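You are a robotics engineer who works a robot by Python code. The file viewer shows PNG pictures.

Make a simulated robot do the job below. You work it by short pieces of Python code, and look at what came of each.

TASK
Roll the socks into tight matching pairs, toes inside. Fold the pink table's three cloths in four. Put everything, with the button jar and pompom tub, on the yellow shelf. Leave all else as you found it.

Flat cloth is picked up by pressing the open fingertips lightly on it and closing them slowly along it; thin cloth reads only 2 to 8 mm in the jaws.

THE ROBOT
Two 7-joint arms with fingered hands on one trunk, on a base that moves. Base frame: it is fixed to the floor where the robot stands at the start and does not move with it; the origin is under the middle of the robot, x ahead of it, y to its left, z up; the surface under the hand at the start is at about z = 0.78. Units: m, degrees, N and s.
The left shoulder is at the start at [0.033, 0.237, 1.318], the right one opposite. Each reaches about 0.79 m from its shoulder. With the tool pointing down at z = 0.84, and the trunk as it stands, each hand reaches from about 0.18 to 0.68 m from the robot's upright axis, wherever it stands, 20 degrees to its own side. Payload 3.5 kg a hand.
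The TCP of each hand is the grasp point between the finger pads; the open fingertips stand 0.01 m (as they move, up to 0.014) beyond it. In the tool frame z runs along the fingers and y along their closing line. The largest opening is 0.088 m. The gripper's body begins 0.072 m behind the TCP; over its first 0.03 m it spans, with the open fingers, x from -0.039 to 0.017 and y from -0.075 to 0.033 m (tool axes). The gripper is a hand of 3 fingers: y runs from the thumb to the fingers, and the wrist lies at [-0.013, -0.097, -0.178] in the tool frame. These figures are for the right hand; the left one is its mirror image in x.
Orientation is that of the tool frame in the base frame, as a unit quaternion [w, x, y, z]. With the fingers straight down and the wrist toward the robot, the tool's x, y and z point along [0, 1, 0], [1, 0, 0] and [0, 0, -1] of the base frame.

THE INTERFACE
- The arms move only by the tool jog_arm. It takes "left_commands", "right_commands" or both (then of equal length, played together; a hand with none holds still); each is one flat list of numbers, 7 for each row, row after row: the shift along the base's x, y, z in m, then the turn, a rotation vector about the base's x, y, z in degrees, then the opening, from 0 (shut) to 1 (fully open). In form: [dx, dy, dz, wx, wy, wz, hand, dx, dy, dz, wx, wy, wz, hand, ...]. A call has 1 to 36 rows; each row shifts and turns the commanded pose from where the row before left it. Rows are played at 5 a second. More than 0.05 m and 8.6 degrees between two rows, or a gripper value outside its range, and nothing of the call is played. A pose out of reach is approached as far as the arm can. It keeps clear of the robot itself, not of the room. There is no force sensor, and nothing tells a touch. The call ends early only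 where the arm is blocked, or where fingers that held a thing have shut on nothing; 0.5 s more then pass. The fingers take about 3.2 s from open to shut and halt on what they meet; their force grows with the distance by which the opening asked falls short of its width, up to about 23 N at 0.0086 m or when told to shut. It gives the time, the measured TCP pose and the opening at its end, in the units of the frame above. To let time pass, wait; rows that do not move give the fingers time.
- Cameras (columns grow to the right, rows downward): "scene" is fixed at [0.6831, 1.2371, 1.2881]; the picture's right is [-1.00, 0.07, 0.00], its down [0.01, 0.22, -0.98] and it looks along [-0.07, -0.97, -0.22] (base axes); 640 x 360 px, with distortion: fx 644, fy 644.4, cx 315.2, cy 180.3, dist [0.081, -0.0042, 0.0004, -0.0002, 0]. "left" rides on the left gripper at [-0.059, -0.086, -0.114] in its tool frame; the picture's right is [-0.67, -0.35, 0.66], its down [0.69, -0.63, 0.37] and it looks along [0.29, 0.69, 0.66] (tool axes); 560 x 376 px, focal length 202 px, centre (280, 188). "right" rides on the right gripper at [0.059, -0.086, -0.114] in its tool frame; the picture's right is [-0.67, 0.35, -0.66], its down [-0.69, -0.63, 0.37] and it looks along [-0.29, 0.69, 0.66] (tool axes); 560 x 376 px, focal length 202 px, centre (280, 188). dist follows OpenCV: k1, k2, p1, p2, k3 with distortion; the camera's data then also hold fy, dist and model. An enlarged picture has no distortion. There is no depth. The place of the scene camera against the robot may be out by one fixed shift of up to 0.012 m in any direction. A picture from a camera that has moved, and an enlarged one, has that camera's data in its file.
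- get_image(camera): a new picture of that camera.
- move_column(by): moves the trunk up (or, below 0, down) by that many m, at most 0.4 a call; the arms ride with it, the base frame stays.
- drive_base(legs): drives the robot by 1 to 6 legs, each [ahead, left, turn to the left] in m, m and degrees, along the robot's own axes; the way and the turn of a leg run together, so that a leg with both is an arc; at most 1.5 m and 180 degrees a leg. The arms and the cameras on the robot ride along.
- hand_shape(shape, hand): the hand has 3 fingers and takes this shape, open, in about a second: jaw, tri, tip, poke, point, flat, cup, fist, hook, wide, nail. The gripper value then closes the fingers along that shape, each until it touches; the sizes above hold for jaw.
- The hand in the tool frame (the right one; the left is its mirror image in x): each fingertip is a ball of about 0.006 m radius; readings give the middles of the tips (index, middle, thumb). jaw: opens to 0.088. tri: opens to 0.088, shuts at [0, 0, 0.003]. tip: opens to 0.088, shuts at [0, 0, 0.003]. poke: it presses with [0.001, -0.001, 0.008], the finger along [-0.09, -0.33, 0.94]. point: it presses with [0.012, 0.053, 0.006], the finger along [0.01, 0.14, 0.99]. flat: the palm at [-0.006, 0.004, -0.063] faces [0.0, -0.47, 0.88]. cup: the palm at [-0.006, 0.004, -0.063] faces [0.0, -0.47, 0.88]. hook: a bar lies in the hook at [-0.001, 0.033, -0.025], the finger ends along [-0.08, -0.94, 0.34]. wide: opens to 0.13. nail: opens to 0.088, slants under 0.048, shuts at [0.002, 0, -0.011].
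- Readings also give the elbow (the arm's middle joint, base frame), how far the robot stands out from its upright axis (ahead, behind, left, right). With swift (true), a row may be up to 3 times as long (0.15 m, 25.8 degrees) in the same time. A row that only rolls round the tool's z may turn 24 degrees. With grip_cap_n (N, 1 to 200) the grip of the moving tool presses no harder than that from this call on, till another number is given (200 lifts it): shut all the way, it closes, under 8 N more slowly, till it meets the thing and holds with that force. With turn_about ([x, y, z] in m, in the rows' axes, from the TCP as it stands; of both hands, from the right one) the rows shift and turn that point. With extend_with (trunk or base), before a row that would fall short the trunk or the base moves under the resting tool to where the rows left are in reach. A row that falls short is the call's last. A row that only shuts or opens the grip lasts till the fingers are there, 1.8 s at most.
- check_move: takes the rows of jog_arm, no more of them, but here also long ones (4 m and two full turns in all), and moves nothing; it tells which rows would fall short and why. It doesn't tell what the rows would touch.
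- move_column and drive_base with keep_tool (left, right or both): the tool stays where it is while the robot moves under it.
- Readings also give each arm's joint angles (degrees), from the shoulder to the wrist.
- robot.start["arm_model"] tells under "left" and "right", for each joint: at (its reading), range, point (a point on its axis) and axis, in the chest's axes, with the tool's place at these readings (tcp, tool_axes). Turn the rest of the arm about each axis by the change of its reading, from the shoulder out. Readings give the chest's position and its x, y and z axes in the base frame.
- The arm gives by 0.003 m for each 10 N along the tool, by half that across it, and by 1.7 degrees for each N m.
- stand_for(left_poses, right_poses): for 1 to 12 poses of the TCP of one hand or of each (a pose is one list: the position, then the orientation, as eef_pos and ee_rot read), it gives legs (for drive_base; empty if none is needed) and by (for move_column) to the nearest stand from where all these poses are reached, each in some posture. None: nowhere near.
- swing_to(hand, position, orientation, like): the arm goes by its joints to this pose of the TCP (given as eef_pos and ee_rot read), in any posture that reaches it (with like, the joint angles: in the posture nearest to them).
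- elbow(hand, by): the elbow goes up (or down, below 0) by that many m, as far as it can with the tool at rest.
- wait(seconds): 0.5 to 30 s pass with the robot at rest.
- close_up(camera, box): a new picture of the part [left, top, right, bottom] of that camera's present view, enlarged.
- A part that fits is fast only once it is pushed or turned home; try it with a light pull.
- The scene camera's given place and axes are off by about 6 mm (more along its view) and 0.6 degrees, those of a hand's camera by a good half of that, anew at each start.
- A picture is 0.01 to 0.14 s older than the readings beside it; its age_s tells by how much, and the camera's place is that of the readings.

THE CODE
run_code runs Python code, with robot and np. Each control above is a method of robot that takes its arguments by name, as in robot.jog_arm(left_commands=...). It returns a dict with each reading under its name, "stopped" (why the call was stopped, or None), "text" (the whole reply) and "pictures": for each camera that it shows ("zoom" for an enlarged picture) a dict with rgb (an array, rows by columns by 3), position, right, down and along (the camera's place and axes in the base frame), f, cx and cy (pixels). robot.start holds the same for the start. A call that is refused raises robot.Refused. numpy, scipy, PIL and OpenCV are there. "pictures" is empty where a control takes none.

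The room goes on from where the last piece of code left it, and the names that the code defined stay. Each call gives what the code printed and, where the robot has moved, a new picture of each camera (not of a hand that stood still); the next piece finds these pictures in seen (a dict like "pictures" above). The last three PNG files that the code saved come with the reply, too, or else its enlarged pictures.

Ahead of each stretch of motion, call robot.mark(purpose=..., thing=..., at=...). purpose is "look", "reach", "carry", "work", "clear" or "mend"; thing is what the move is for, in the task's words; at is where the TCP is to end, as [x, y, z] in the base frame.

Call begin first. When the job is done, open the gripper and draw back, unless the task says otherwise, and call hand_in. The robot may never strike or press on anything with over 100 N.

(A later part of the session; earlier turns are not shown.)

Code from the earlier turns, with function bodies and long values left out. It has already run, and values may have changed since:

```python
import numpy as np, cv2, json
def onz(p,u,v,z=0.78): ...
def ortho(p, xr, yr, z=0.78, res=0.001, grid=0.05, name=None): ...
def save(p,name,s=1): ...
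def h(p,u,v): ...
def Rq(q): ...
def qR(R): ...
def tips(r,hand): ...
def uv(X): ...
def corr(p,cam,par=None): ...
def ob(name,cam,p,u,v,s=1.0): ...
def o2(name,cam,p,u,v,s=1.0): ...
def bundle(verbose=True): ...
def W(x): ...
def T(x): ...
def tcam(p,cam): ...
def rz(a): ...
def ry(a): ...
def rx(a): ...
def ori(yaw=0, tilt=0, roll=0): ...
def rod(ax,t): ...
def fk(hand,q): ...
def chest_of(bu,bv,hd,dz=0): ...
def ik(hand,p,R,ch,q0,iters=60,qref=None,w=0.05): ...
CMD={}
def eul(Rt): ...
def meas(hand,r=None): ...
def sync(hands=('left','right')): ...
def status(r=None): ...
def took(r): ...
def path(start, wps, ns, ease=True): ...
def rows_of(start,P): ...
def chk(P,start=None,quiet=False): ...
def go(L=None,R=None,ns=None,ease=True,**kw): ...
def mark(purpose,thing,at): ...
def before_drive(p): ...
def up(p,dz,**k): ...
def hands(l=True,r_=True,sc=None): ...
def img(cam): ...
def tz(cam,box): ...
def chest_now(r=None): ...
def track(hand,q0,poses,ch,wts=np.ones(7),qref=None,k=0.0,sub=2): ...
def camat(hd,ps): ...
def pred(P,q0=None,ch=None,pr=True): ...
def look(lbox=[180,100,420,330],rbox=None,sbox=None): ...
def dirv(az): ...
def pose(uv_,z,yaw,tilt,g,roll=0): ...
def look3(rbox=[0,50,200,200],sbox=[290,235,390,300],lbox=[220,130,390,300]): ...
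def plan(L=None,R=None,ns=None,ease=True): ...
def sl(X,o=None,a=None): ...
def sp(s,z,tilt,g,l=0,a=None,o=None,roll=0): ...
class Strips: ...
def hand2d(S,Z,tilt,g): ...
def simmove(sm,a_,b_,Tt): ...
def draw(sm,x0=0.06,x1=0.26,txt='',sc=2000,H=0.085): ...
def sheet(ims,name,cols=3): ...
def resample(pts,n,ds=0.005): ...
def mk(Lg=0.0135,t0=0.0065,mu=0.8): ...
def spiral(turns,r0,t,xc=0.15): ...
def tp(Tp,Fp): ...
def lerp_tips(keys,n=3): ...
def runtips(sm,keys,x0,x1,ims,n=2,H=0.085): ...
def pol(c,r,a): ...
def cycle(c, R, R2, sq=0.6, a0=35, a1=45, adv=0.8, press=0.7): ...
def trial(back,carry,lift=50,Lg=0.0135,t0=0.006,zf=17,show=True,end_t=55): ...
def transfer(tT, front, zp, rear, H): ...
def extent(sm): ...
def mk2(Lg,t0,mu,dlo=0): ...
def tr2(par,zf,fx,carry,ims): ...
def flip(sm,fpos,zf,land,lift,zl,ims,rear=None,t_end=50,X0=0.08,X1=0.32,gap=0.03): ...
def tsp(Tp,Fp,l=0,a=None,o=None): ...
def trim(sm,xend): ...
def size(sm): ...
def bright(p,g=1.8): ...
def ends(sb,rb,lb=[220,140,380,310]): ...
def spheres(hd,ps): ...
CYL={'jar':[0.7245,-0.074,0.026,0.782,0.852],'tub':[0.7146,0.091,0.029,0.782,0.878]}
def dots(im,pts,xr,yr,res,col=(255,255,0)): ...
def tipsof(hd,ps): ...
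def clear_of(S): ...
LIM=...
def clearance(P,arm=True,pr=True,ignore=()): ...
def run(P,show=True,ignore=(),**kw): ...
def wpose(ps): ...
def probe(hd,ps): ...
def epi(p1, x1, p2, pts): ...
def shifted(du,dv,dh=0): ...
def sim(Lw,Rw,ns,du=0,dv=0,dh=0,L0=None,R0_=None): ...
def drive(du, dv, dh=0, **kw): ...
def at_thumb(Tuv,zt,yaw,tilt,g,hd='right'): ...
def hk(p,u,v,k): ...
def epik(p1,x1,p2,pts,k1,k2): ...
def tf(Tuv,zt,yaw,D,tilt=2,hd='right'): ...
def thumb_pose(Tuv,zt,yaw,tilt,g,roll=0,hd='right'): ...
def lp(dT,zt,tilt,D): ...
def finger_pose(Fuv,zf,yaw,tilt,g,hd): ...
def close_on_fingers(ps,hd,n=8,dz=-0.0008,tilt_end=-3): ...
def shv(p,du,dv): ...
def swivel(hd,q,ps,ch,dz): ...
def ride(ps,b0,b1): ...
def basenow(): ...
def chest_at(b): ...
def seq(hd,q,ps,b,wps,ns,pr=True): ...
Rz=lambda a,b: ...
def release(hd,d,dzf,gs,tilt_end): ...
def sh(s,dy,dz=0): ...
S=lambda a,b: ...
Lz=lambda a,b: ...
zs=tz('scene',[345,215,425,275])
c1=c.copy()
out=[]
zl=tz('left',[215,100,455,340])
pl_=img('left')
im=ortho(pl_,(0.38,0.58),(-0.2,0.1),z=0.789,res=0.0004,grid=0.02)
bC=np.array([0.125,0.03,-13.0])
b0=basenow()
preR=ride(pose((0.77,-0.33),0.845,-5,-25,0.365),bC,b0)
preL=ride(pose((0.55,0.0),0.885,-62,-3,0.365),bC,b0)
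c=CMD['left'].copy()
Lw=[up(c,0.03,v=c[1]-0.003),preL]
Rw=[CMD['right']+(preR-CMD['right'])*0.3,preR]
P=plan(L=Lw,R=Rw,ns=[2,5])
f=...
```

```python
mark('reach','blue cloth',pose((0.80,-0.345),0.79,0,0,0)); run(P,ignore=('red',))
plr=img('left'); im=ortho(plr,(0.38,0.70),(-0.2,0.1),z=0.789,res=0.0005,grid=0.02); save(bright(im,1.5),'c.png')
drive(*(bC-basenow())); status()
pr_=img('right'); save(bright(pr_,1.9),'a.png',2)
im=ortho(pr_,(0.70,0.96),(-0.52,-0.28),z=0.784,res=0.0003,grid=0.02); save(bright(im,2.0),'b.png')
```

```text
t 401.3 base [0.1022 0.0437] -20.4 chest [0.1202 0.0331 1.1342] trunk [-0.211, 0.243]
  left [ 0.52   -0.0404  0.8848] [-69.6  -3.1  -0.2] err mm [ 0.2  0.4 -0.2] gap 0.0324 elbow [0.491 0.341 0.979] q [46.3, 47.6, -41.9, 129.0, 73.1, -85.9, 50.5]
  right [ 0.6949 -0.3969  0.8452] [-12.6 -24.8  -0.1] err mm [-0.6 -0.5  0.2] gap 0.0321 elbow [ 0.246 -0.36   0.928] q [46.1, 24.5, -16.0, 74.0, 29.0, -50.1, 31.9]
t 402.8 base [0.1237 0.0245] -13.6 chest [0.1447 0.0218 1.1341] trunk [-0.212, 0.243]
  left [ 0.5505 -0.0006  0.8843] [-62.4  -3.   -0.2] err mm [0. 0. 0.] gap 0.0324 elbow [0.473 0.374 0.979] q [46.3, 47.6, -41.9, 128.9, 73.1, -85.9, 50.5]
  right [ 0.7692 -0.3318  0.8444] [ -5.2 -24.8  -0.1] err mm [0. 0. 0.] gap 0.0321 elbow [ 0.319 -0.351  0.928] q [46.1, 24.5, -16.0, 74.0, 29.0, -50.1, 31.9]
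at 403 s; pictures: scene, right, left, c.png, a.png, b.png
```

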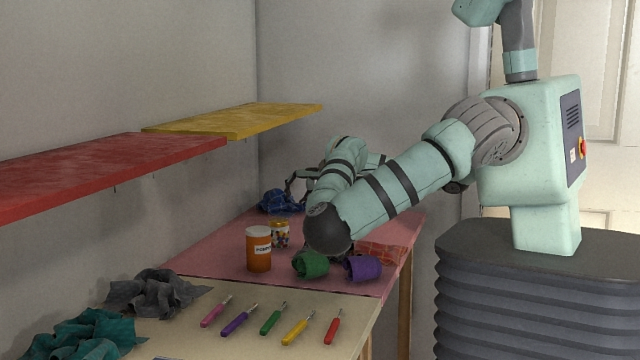

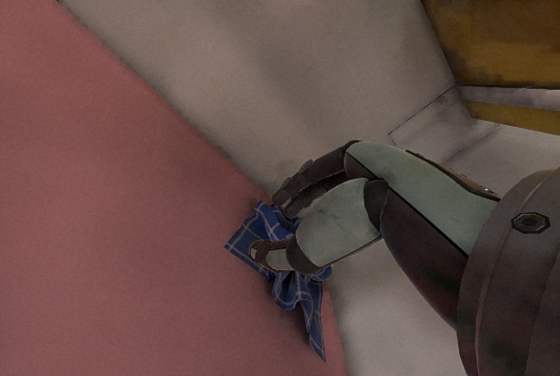

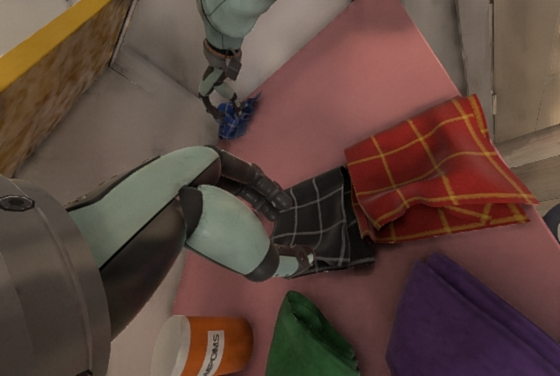

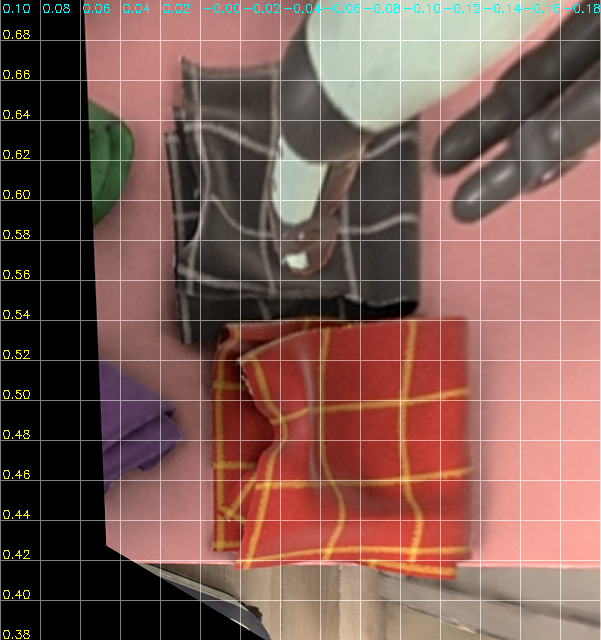

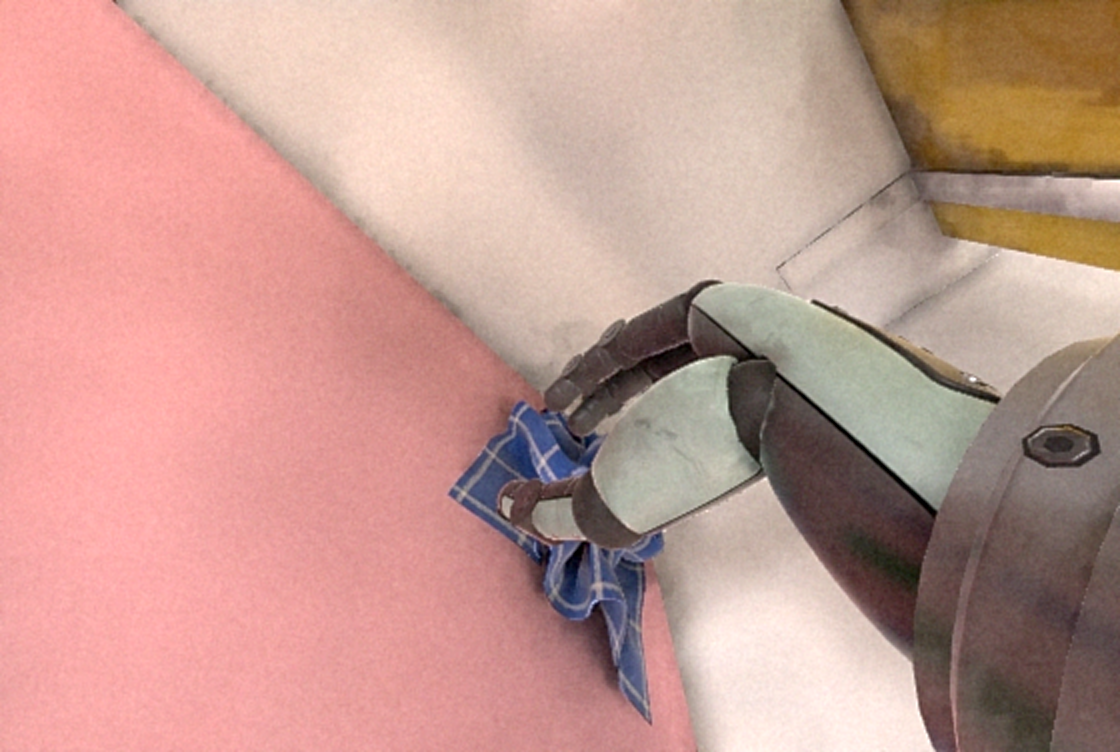

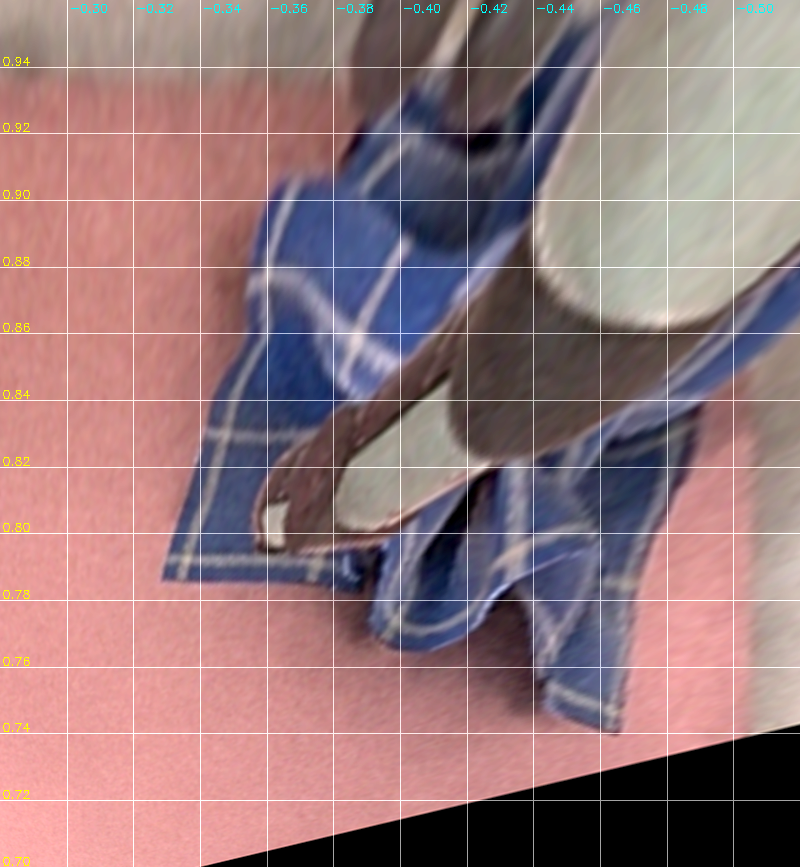

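```python
T0=np.array([0.7995,-0.347]); T1=np.array([0.665,-0.192])
tp_=lambda uv,z,yaw,tl: thumb_pose(uv,z,yaw,tl,0.365,0,'right')
Rw=[tp_(T0+[-0.004,0.001],0.803,-2,-24),tp_(T0,0.7856,-2,-24),tp_(T0,0.7856,-2,-24),tp_(T0+(T1-T0)*0.5,0.7856,-4,-20),tp_(T1,0.7856,-6,-16)]
P=plan(R=Rw,ns=[4,2,1,5,5]); clearance(P); print(chk(P,quiet=True))
th=np.array([tipsof('right',p)[2] for p in P['right']]); print(th[5:,2].round(4))
```

```text
right clear {'table(body)': (0.03, 5)} elbow end [ 0.28 -0.27  0.87] q [ 33.   8. -20.  92.  15. -72.  46.] ikerr 0.0
every row is in reach
[0.7856 0.7856 0.7856 0.7856 0.7856 0.7856 0.7856 0.7856 0.7856 0.7856
 0.7856 0.7856]
at 403 s; pictures: scene
```

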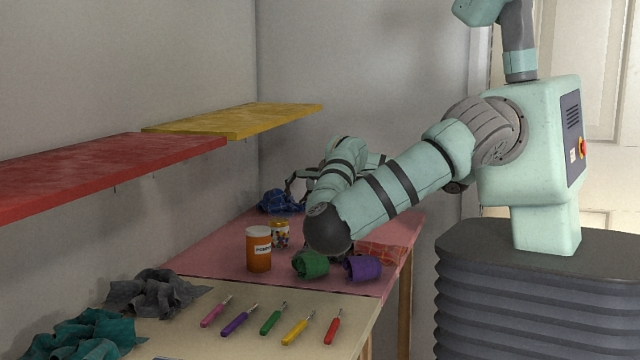

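```python
mark('work','blue cloth',Rw[-1]); run(P)
pr_=img('right'); save(bright(pr_,1.9),'a.png',2); pl_=img('left'); save(bright(pl_,1.9),'b.png',2)
zs=tz('scene',[240,175,350,245]); save(bright(zs,1.8),'c.png',1.5)
```

```text
t 406.5 base [0.1237 0.0245] -13.6 chest [0.1424 0.0226 1.1344] trunk [-0.212, 0.243]
  left [ 0.5494 -0.0001  0.8851] [-62.4  -3.1  -0.1] err mm [-1.2  0.5  0.8] gap 0.0324 elbow [0.473 0.374 0.979] q [46.3, 47.5, -41.9, 128.8, 73.1, -85.8, 50.3]
  right [ 0.685  -0.1938  0.7972] [ -5.8 -16.3   0. ] err mm [-0.6  0.4  3.6] gap 0.0324 elbow [ 0.277 -0.289  0.873] q [35.0, 12.1, -23.7, 92.6, 17.3, -73.0, 50.8]
at 407 s; pictures: scene, right, a.png, b.png, c.png
```

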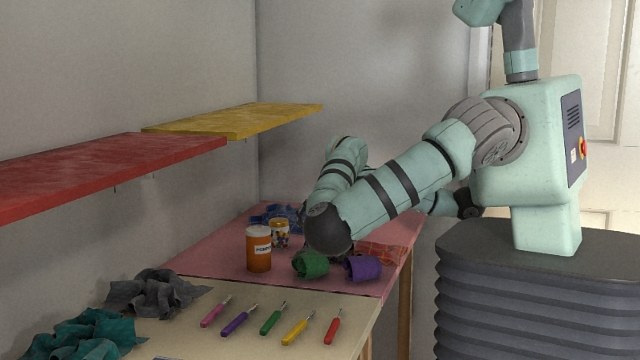

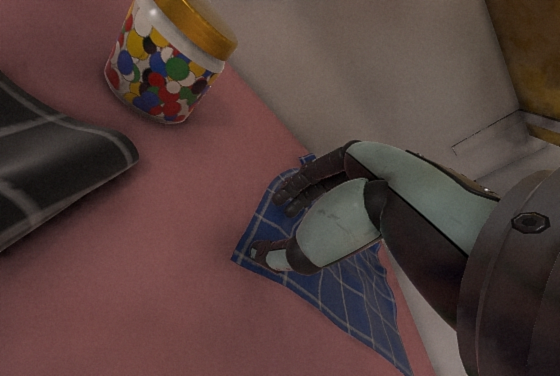

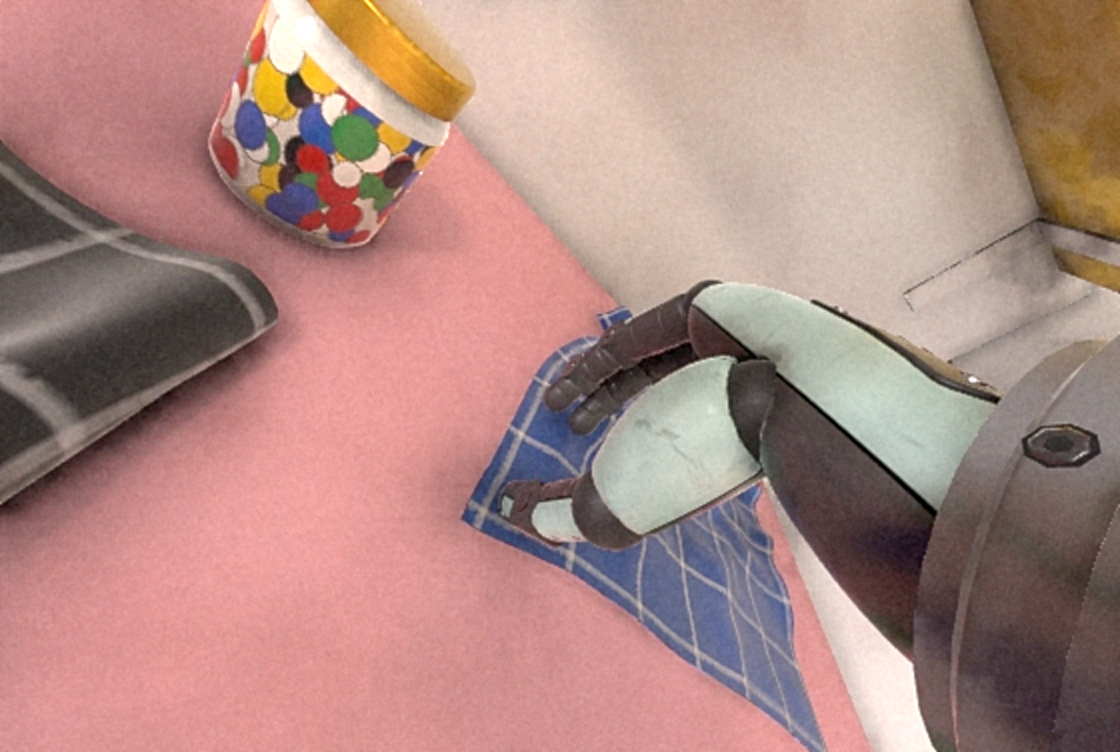

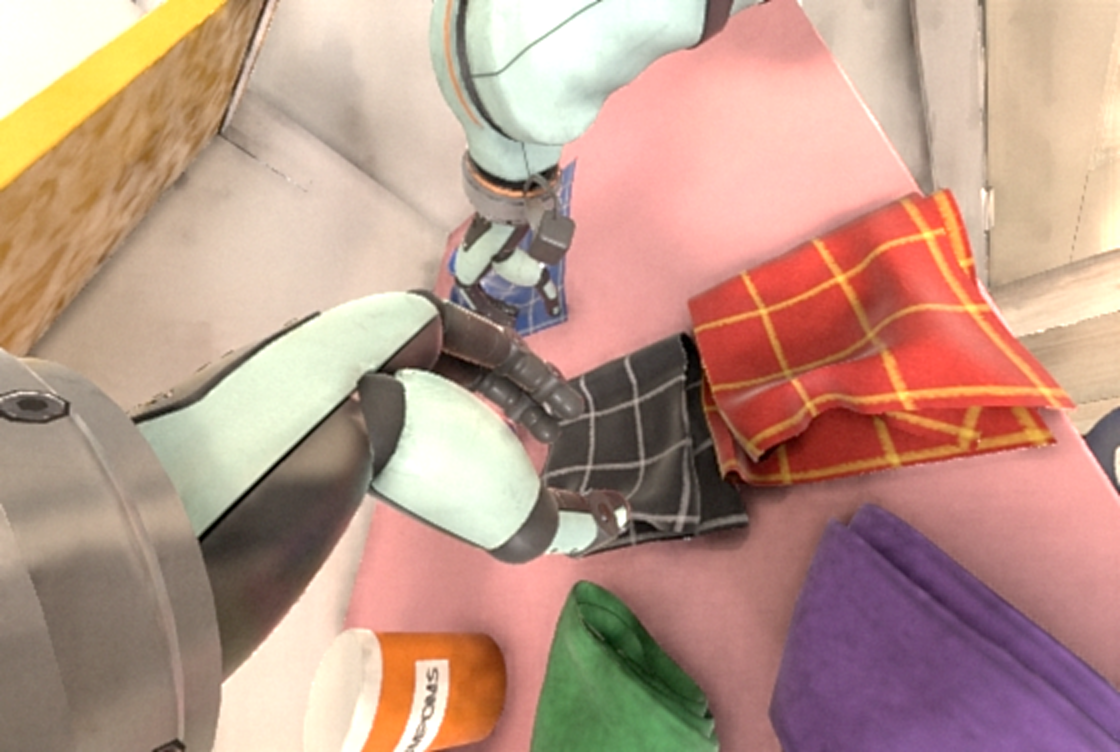

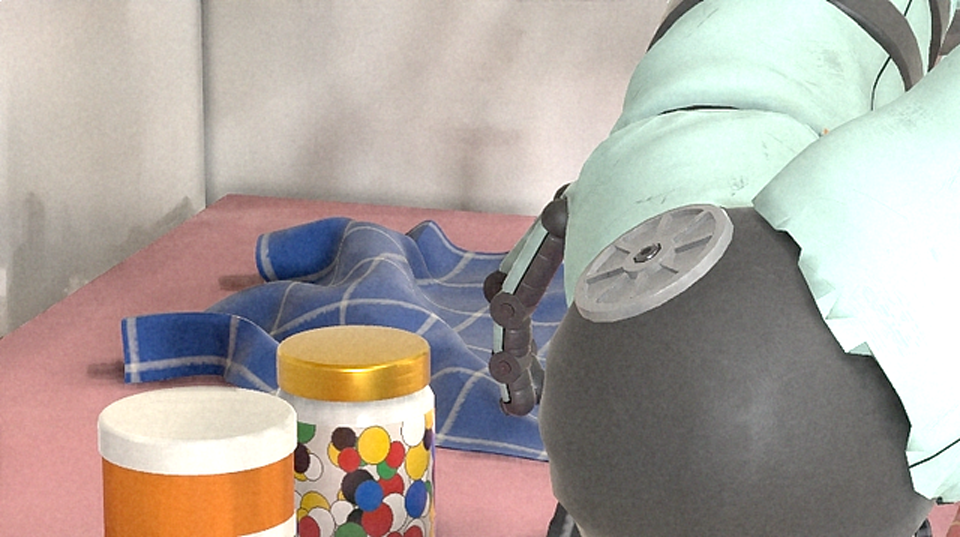

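```python
im=ortho(pr_,(0.60,0.86),(-0.46,-0.14),z=0.783,res=0.0004,grid=0.02); save(bright(im,2.0),'a.png')
zl=tz('left',[215,65,315,180]); im=ortho(zl,(0.60,0.86),(-0.46,-0.14),z=0.783,res=0.0004,grid=0.02); save(bright(im,2.0),'b.png')
print(onz(*h(pr_,462,518),0.783).round(4),onz(*h(pl_,567,322),0.783).round(4),onz(*h(pl_,576,157),0.783).round(4))
```

```text
[ 0.6514 -0.1756  0.783 ] [ 0.6533 -0.1756  0.783 ] [ 0.6484 -0.4237  0.783 ]
at 407 s; pictures: a.png, b.png
```

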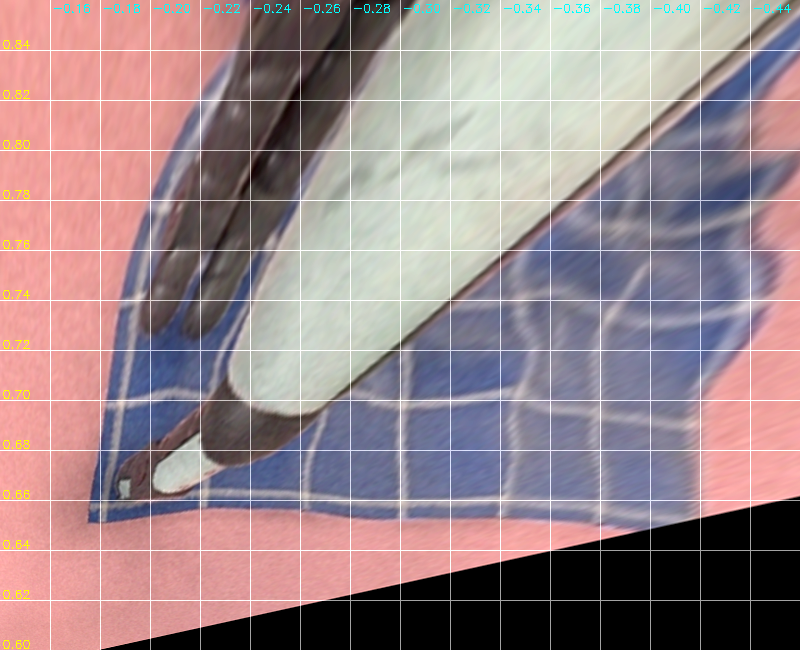

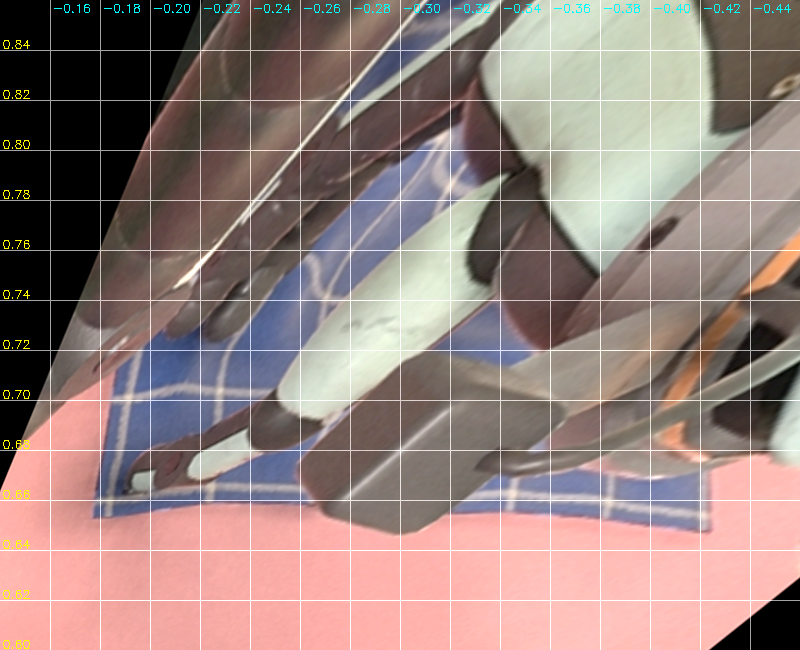

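```python
gR=thumb_pose((0.6585,-0.404),0.786,-1,-1.5,0.365); gR[2]=0.7887
gL=thumb_pose((0.663,-0.192),0.786,-15,-1.5,0.365,0,'left'); gL[2]=0.7887
c=CMD['right'].copy()
Rw=[up(c,0.028,v=c[1]-0.008,tilt=-13),pose((0.68,-0.31),0.835,-3,-6,0.365),up(gR,0.03,v=gR[1]+0.008),up(gR,0.014)]
Lw=[pose((0.56,-0.01),0.882,-56,-3,0.365),pose((0.61,-0.08),0.86,-38,-3,0.365),up(gL,0.034,u=gL[0]-0.012,v=gL[1]+0.018,yaw=-19),up(gL,0.014)]
P=plan(L=Lw,R=Rw,ns=[2,4,4,2]); clearance(P); print(chk(P,quiet=True))
o=pred(P); bC=basenow()
for tuck in (0,-0.03):
  q=o['right'][-1][0]; q=swivel('right',q,Rw[-1],chest_now(),tuck) if tuck else q
  seq('right',q,Rw[-1],bC,[pose((0.56,-0.385),1.01,-12,-25,0),pose((0.72,-0.385),0.86,-8,-20,0),pose((0.63,-0.385),0.80,-6,22,0)],[8,8,8])
seq('left',o['left'][-1][0],Lw[-1],bC,[pose((0.56,-0.18),1.01,-25,-18,0),pose((0.72,-0.18),0.86,-22,-20,0),pose((0.63,-0.18),0.80,-18,22,0)],[8,8,8])
```

```text
left clear {'black': (0.034, 7)} elbow end [0.48 0.11 0.99] q [ 70.   1. -53.  55.  40. -85.  87.] ikerr 0.0
right clear {} elbow end [ 0.3  -0.38  0.93] q [ 43.  30.  -7.  73.  56. -77.  19.] ikerr 0.0
every row is in reach
left end q [ 70.   1. -53.  55.  40. -85.  87.] max err 0.0 elbow end [0.48 0.11 0.99] elbow v min 0.106 z min 0.955 wrist end [ 0.59 -0.16  0.98]
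right end q [ 43.  30.  -7.  73.  56. -77.  19.] max err 0.0 elbow end [ 0.3  -0.38  0.93] elbow v min -0.382 z min 0.877 wrist end [ 0.58 -0.42  0.98]
   right [  0.56   -0.385   1.01  -12.    -25.   ] q [  28.   38.    9.  130.   60. -102.   54.] err 0.0 elbow [ 0.212 -0.421  0.919]
   right [  0.72   -0.385   0.86   -8.    -20.   ] q [ 41.  28.  -8.  83.  39. -63.  29.] err 0.0 elbow [ 0.29  -0.373  0.921]
   right [ 0.63  -0.385  0.8   -6.    22.   ] q [  49.   29.   -9.   69.   68. -110.   40.] err 0.0 elbow [ 0.324 -0.374  0.95 ]
   right [  0.56   -0.385   1.01  -12.    -25.   ] q [  39.    2.   29.  131.   52. -122.   26.] err 0.0 elbow [ 0.3   -0.259  0.881]
   right [  0.72   -0.385   0.86   -8.    -20.   ] q [ 42.   7.  18.  83.  31. -71.   6.] err 0.0 elbow [ 0.315 -0.281  0.896]
   right [ 0.63  -0.385  0.8   -6.    22.   ] q [  52.    7.   25.   70.   37. -119.   22.] err 0.0 elbow [ 0.353 -0.279  0.928]
   left [  0.56  -0.18   1.01 -25.   -18.  ] q [  65.    0.  -42.  108.   50. -136.  102.] err 0.0 elbow [0.472 0.116 0.971]
   left [  0.72  -0.18   0.86 -22.   -20.  ] q [ 69.  13. -58.  74.  28. -77.  89.] err 0.0 elbow [0.507 0.165 0.992]
   left [  0.63  -0.18   0.8  -18.    22.  ] q [  73.   -0.  -47.   51.   66. -101.   81.] err 0.0 elbow [0.483 0.096 1.005]
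at 407 s; pictures: scene
```

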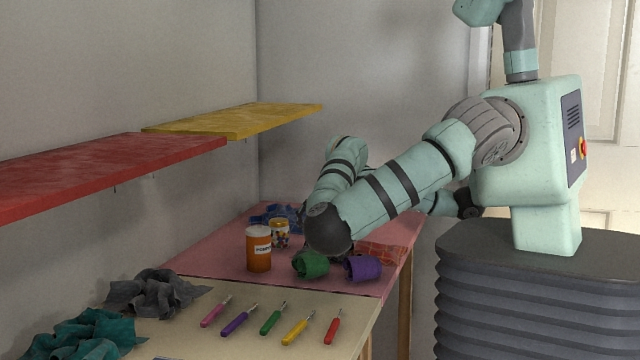

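```python
mark('reach','blue cloth',gL); run(P)
pl_=img('left'); pr_=img('right')
a=ortho(pl_,(0.62,0.76),(-0.30,-0.15),z=0.783,res=0.00025,grid=0.02); save(dots(bright(a,2.0),tipsof('left',gL),(0.62,0.76),(-0.30,-0.15),0.00025),'a.png')
b=ortho(pr_,(0.62,0.76),(-0.46,-0.31),z=0.783,res=0.00025,grid=0.02); save(dots(bright(b,2.0),tipsof('right',gR),(0.62,0.76),(-0.46,-0.31),0.00025),'b.png')
```

```text
t 410.0 base [0.1237 0.0245] -13.6 chest [0.1437 0.0203 1.1343] trunk [-0.212, 0.243]
  left [ 0.6835 -0.1983  0.8033] [-15.2  -1.5  -0. ] err mm [-0.7 -0.6  0.6] gap 0.0324 elbow [0.48  0.111 0.987] q [69.2, 1.7, -51.7, 58.3, 39.7, -86.4, 87.2]
  right [ 0.6795 -0.4043  0.8026] [-0.9 -1.7 -0. ] err mm [-1.   0.1 -0.1] gap 0.0302 elbow [ 0.293 -0.381  0.928] q [42.1, 29.7, -5.7, 75.1, 55.8, -78.9, 19.7]
at 410 s; pictures: scene, right, left, a.png, b.png
```

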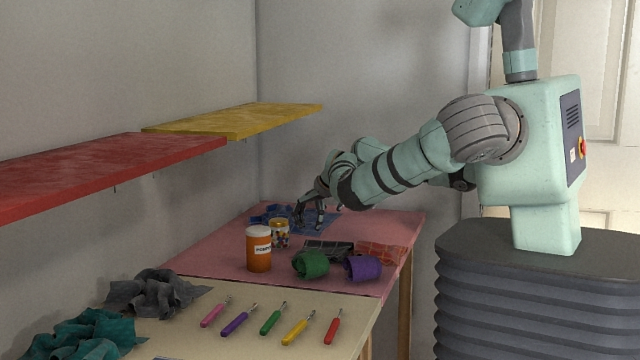

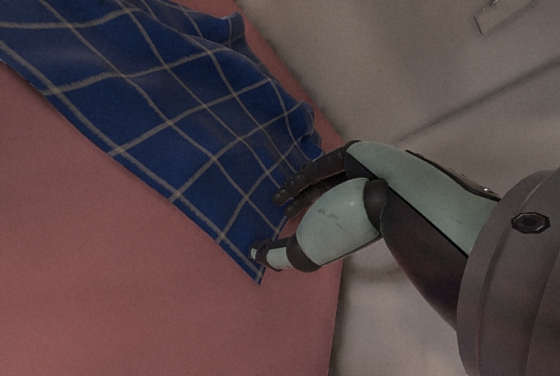

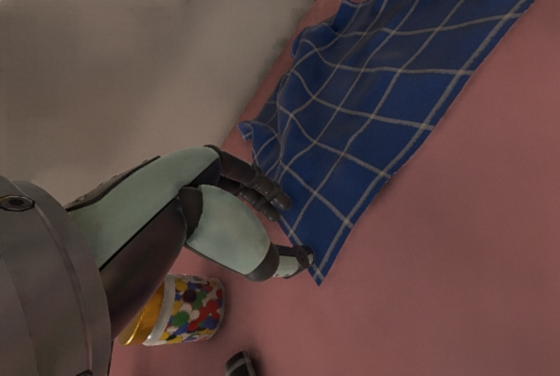

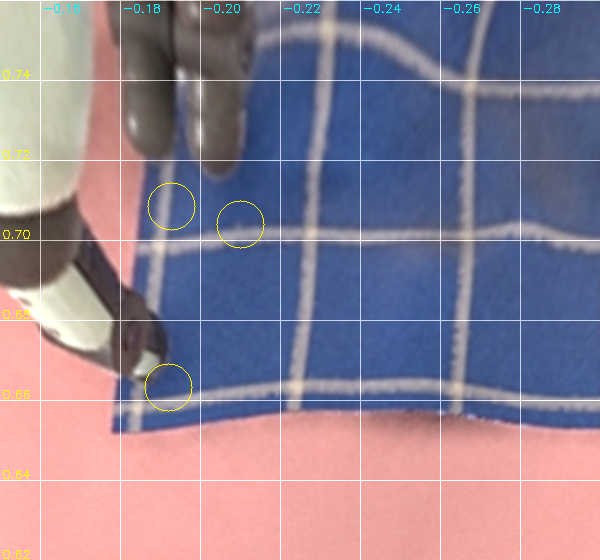

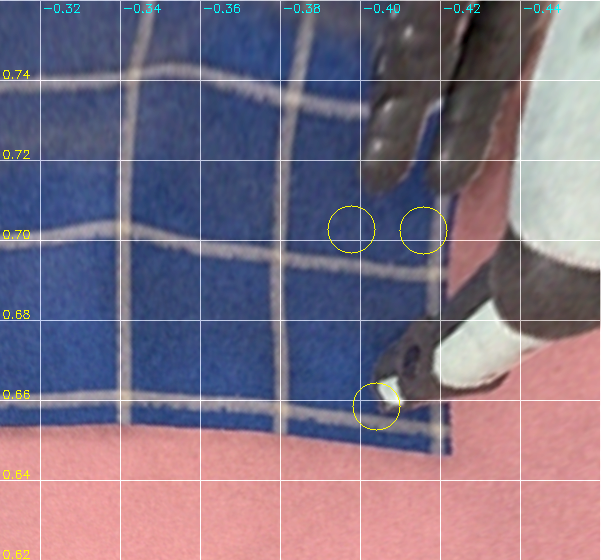

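```python
gR=thumb_pose((0.665,-0.403),0.786,-1,-1.5,0.365); gR[2]=0.7887
gL=thumb_pose((0.669,-0.1945),0.786,-15,-1.5,0.365,0,'left'); gL[2]=0.7887
P=plan(L=[gL,gL],R=[gR,gR],ns=[2,1])
for hd,g in (('left',gL),('right',gR)):
    cl=close_on_fingers(g,hd,9); P[hd]=np.vstack([P[hd],cl,[cl[-1]]])
clearance(P)
mark('reach','blue cloth',P['left'][-1]); run(P,grip_cap_n=9)
pl_=img('left'); pr_=img('right'); save(bright(pl_,1.9),'a.png',2); save(bright(pr_,1.9),'b.png',2)
```

```text
left clear {'table(body)': (0.036, 12)} elbow end [0.48 0.09 1.  ] q [ 73.  -1. -54.  45.  37. -75.  83.] ikerr 0.0
right clear {'table(body)': (0.036, 12)} elbow end [ 0.31 -0.37  0.94] q [ 46.  28.  -7.  66.  53. -71.  14.] ikerr 0.0
t 413.1 base [0.1237 0.0245] -13.6 chest [0.1429 0.0208 1.1344] trunk [-0.212, 0.243]
  left [ 0.7044 -0.2042  0.7885] [-14.8  -3.1   0.1] err mm [-1.3  0.1  0.6] gap 0.0105 elbow [0.477 0.093 0.997] q [71.9, -1.0, -53.2, 47.4, 36.4, -76.7, 84.1]
  right [ 0.702  -0.4027  0.7893] [-0.7 -3.1  0.2] err mm [-1.   1.   1.4] gap 0.0078 elbow [ 0.31  -0.373  0.935] q [45.3, 28.0, -6.8, 67.0, 53.4, -71.6, 15.0]
at 413 s; pictures: scene, right, left, a.png, b.png
```

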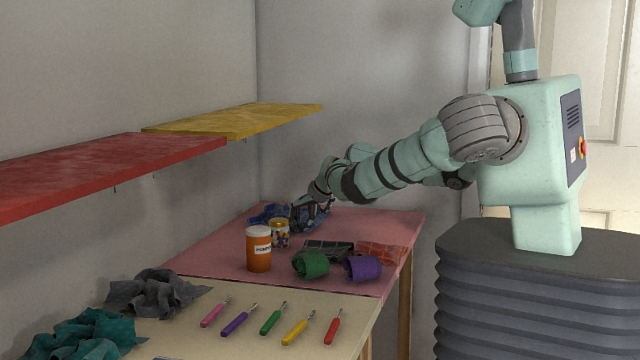

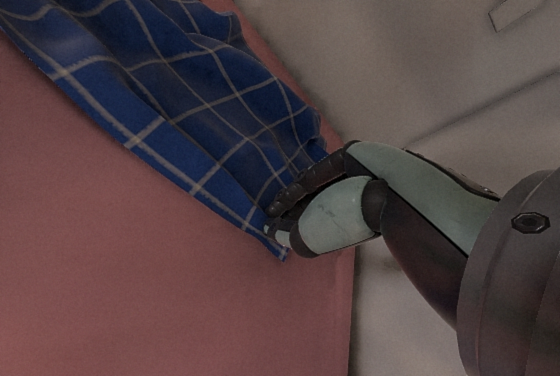

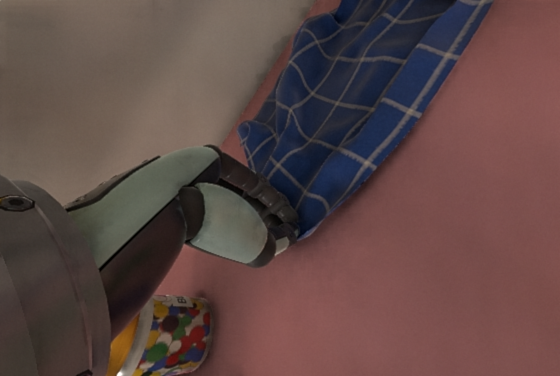

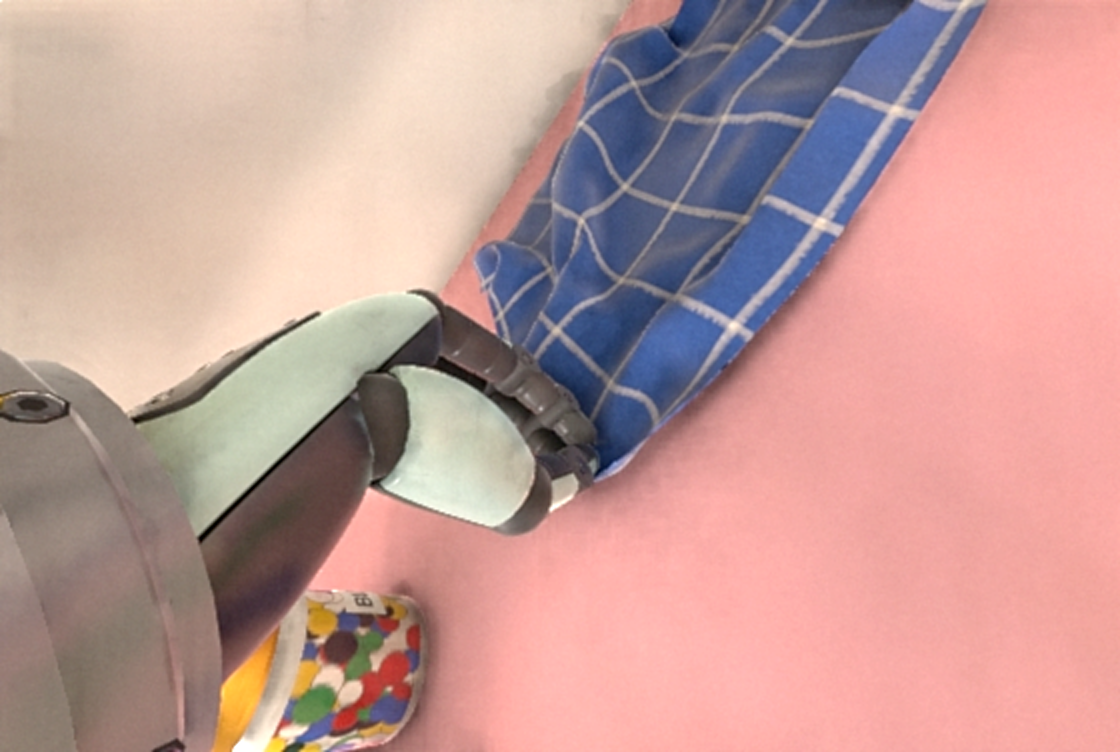

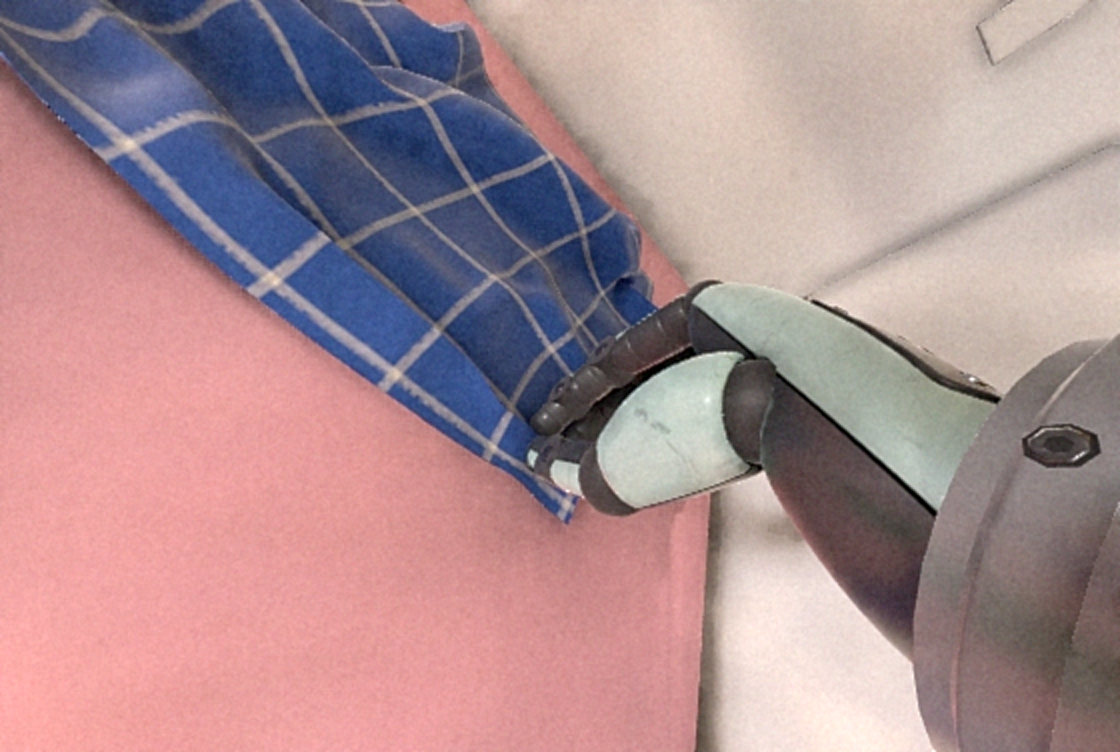

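```python
zl=tz('left',[245,185,345,265]); save(bright(zl,2.6),'a.png',2)
zr=tz('right',[225,185,325,270]); save(bright(zr,2.6),'b.png',2)
zs=tz('scene',[280,195,335,237]); save(bright(zs,1.9),'c.png',1.5)
```

```text
at 413 s; pictures: a.png, b.png, c.png
```

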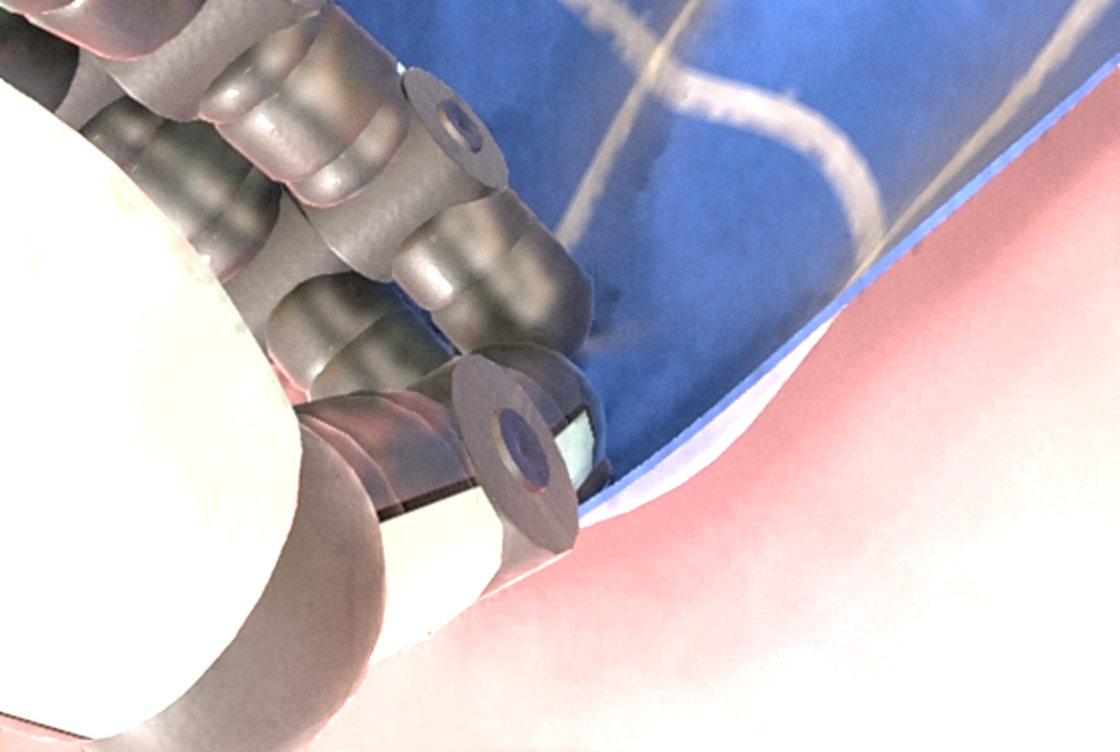

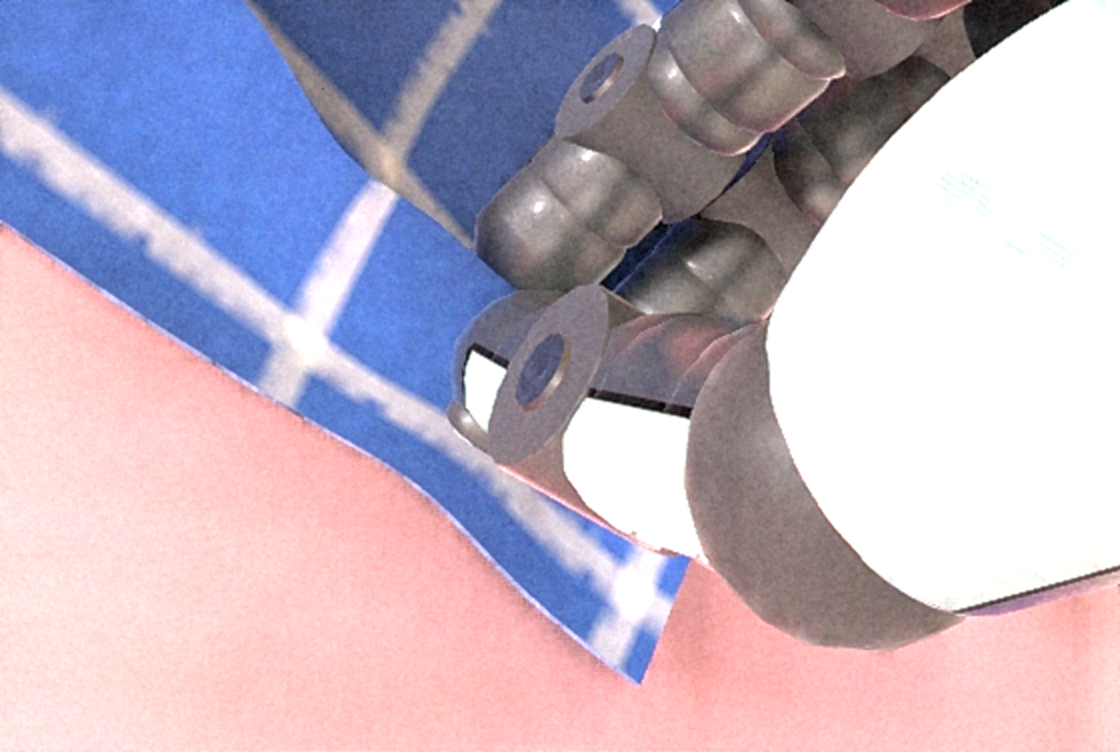

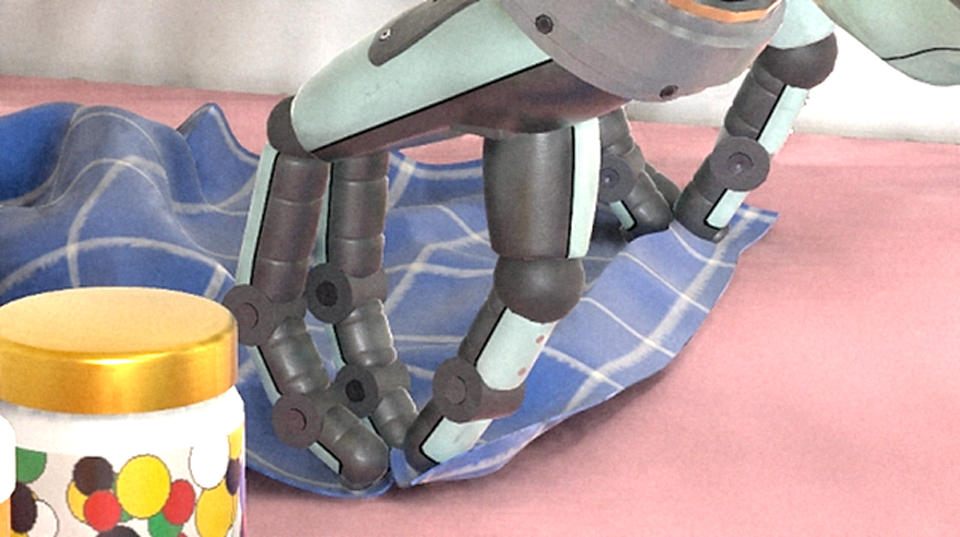

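```python
cl_,cr_=CMD['left'].copy(),CMD['right'].copy()
Lw=[up(cl_,0.012),up(cl_,0.045,u=cl_[0]-0.012,tilt=-8)]; Rw=[up(cr_,0.012),up(cr_,0.045,u=cr_[0]-0.012,tilt=-8)]
P=plan(L=Lw,R=Rw,ns=[2,3]); clearance(P)
mark('work','blue cloth',pose((0.56,-0.29),1.0,0,0,0))
try: run(P)
except RuntimeError as e: print(e)
pl_=img('left'); pr_=img('right'); save(bright(pl_,1.9),'a.png',2); save(bright(pr_,1.9),'b.png',2)
zs=tz('scene',[270,180,345,240]); save(bright(zs,1.9),'c.png',1.5)
```

```text
left clear {'table(body)': (0.04, 0)} elbow end [0.48 0.11 0.99] q [ 70.   2. -52.  61.  35. -86.  90.] ikerr 0.0
right clear {'table(body)': (0.04, 0)} elbow end [ 0.29 -0.38  0.93] q [ 42.  30.  -4.  78.  55. -75.  19.] ikerr 0.0
t 414.6 base [0.1237 0.0245] -13.6 chest [0.1435 0.0203 1.1339] trunk [-0.212, 0.243]
  left [ 0.6929 -0.2033  0.8335] [-14.8  -8.3   0.2] err mm [-0.8  1.   0.6] gap 0.0059 elbow [0.486 0.115 0.992] q [70.4, 3.3, -53.4, 63.1, 35.9, -88.1, 91.7]
  right [ 0.689  -0.4026  0.834 ] [-0.9 -8.1  0. ] err mm [-2.   1.1  1.1] gap 0.0046 elbow [ 0.288 -0.385  0.927] q [41.1, 30.4, -4.3, 80.2, 54.8, -75.9, 20.0]
at 415 s; pictures: scene, right, left, a.png, b.png, c.png
```

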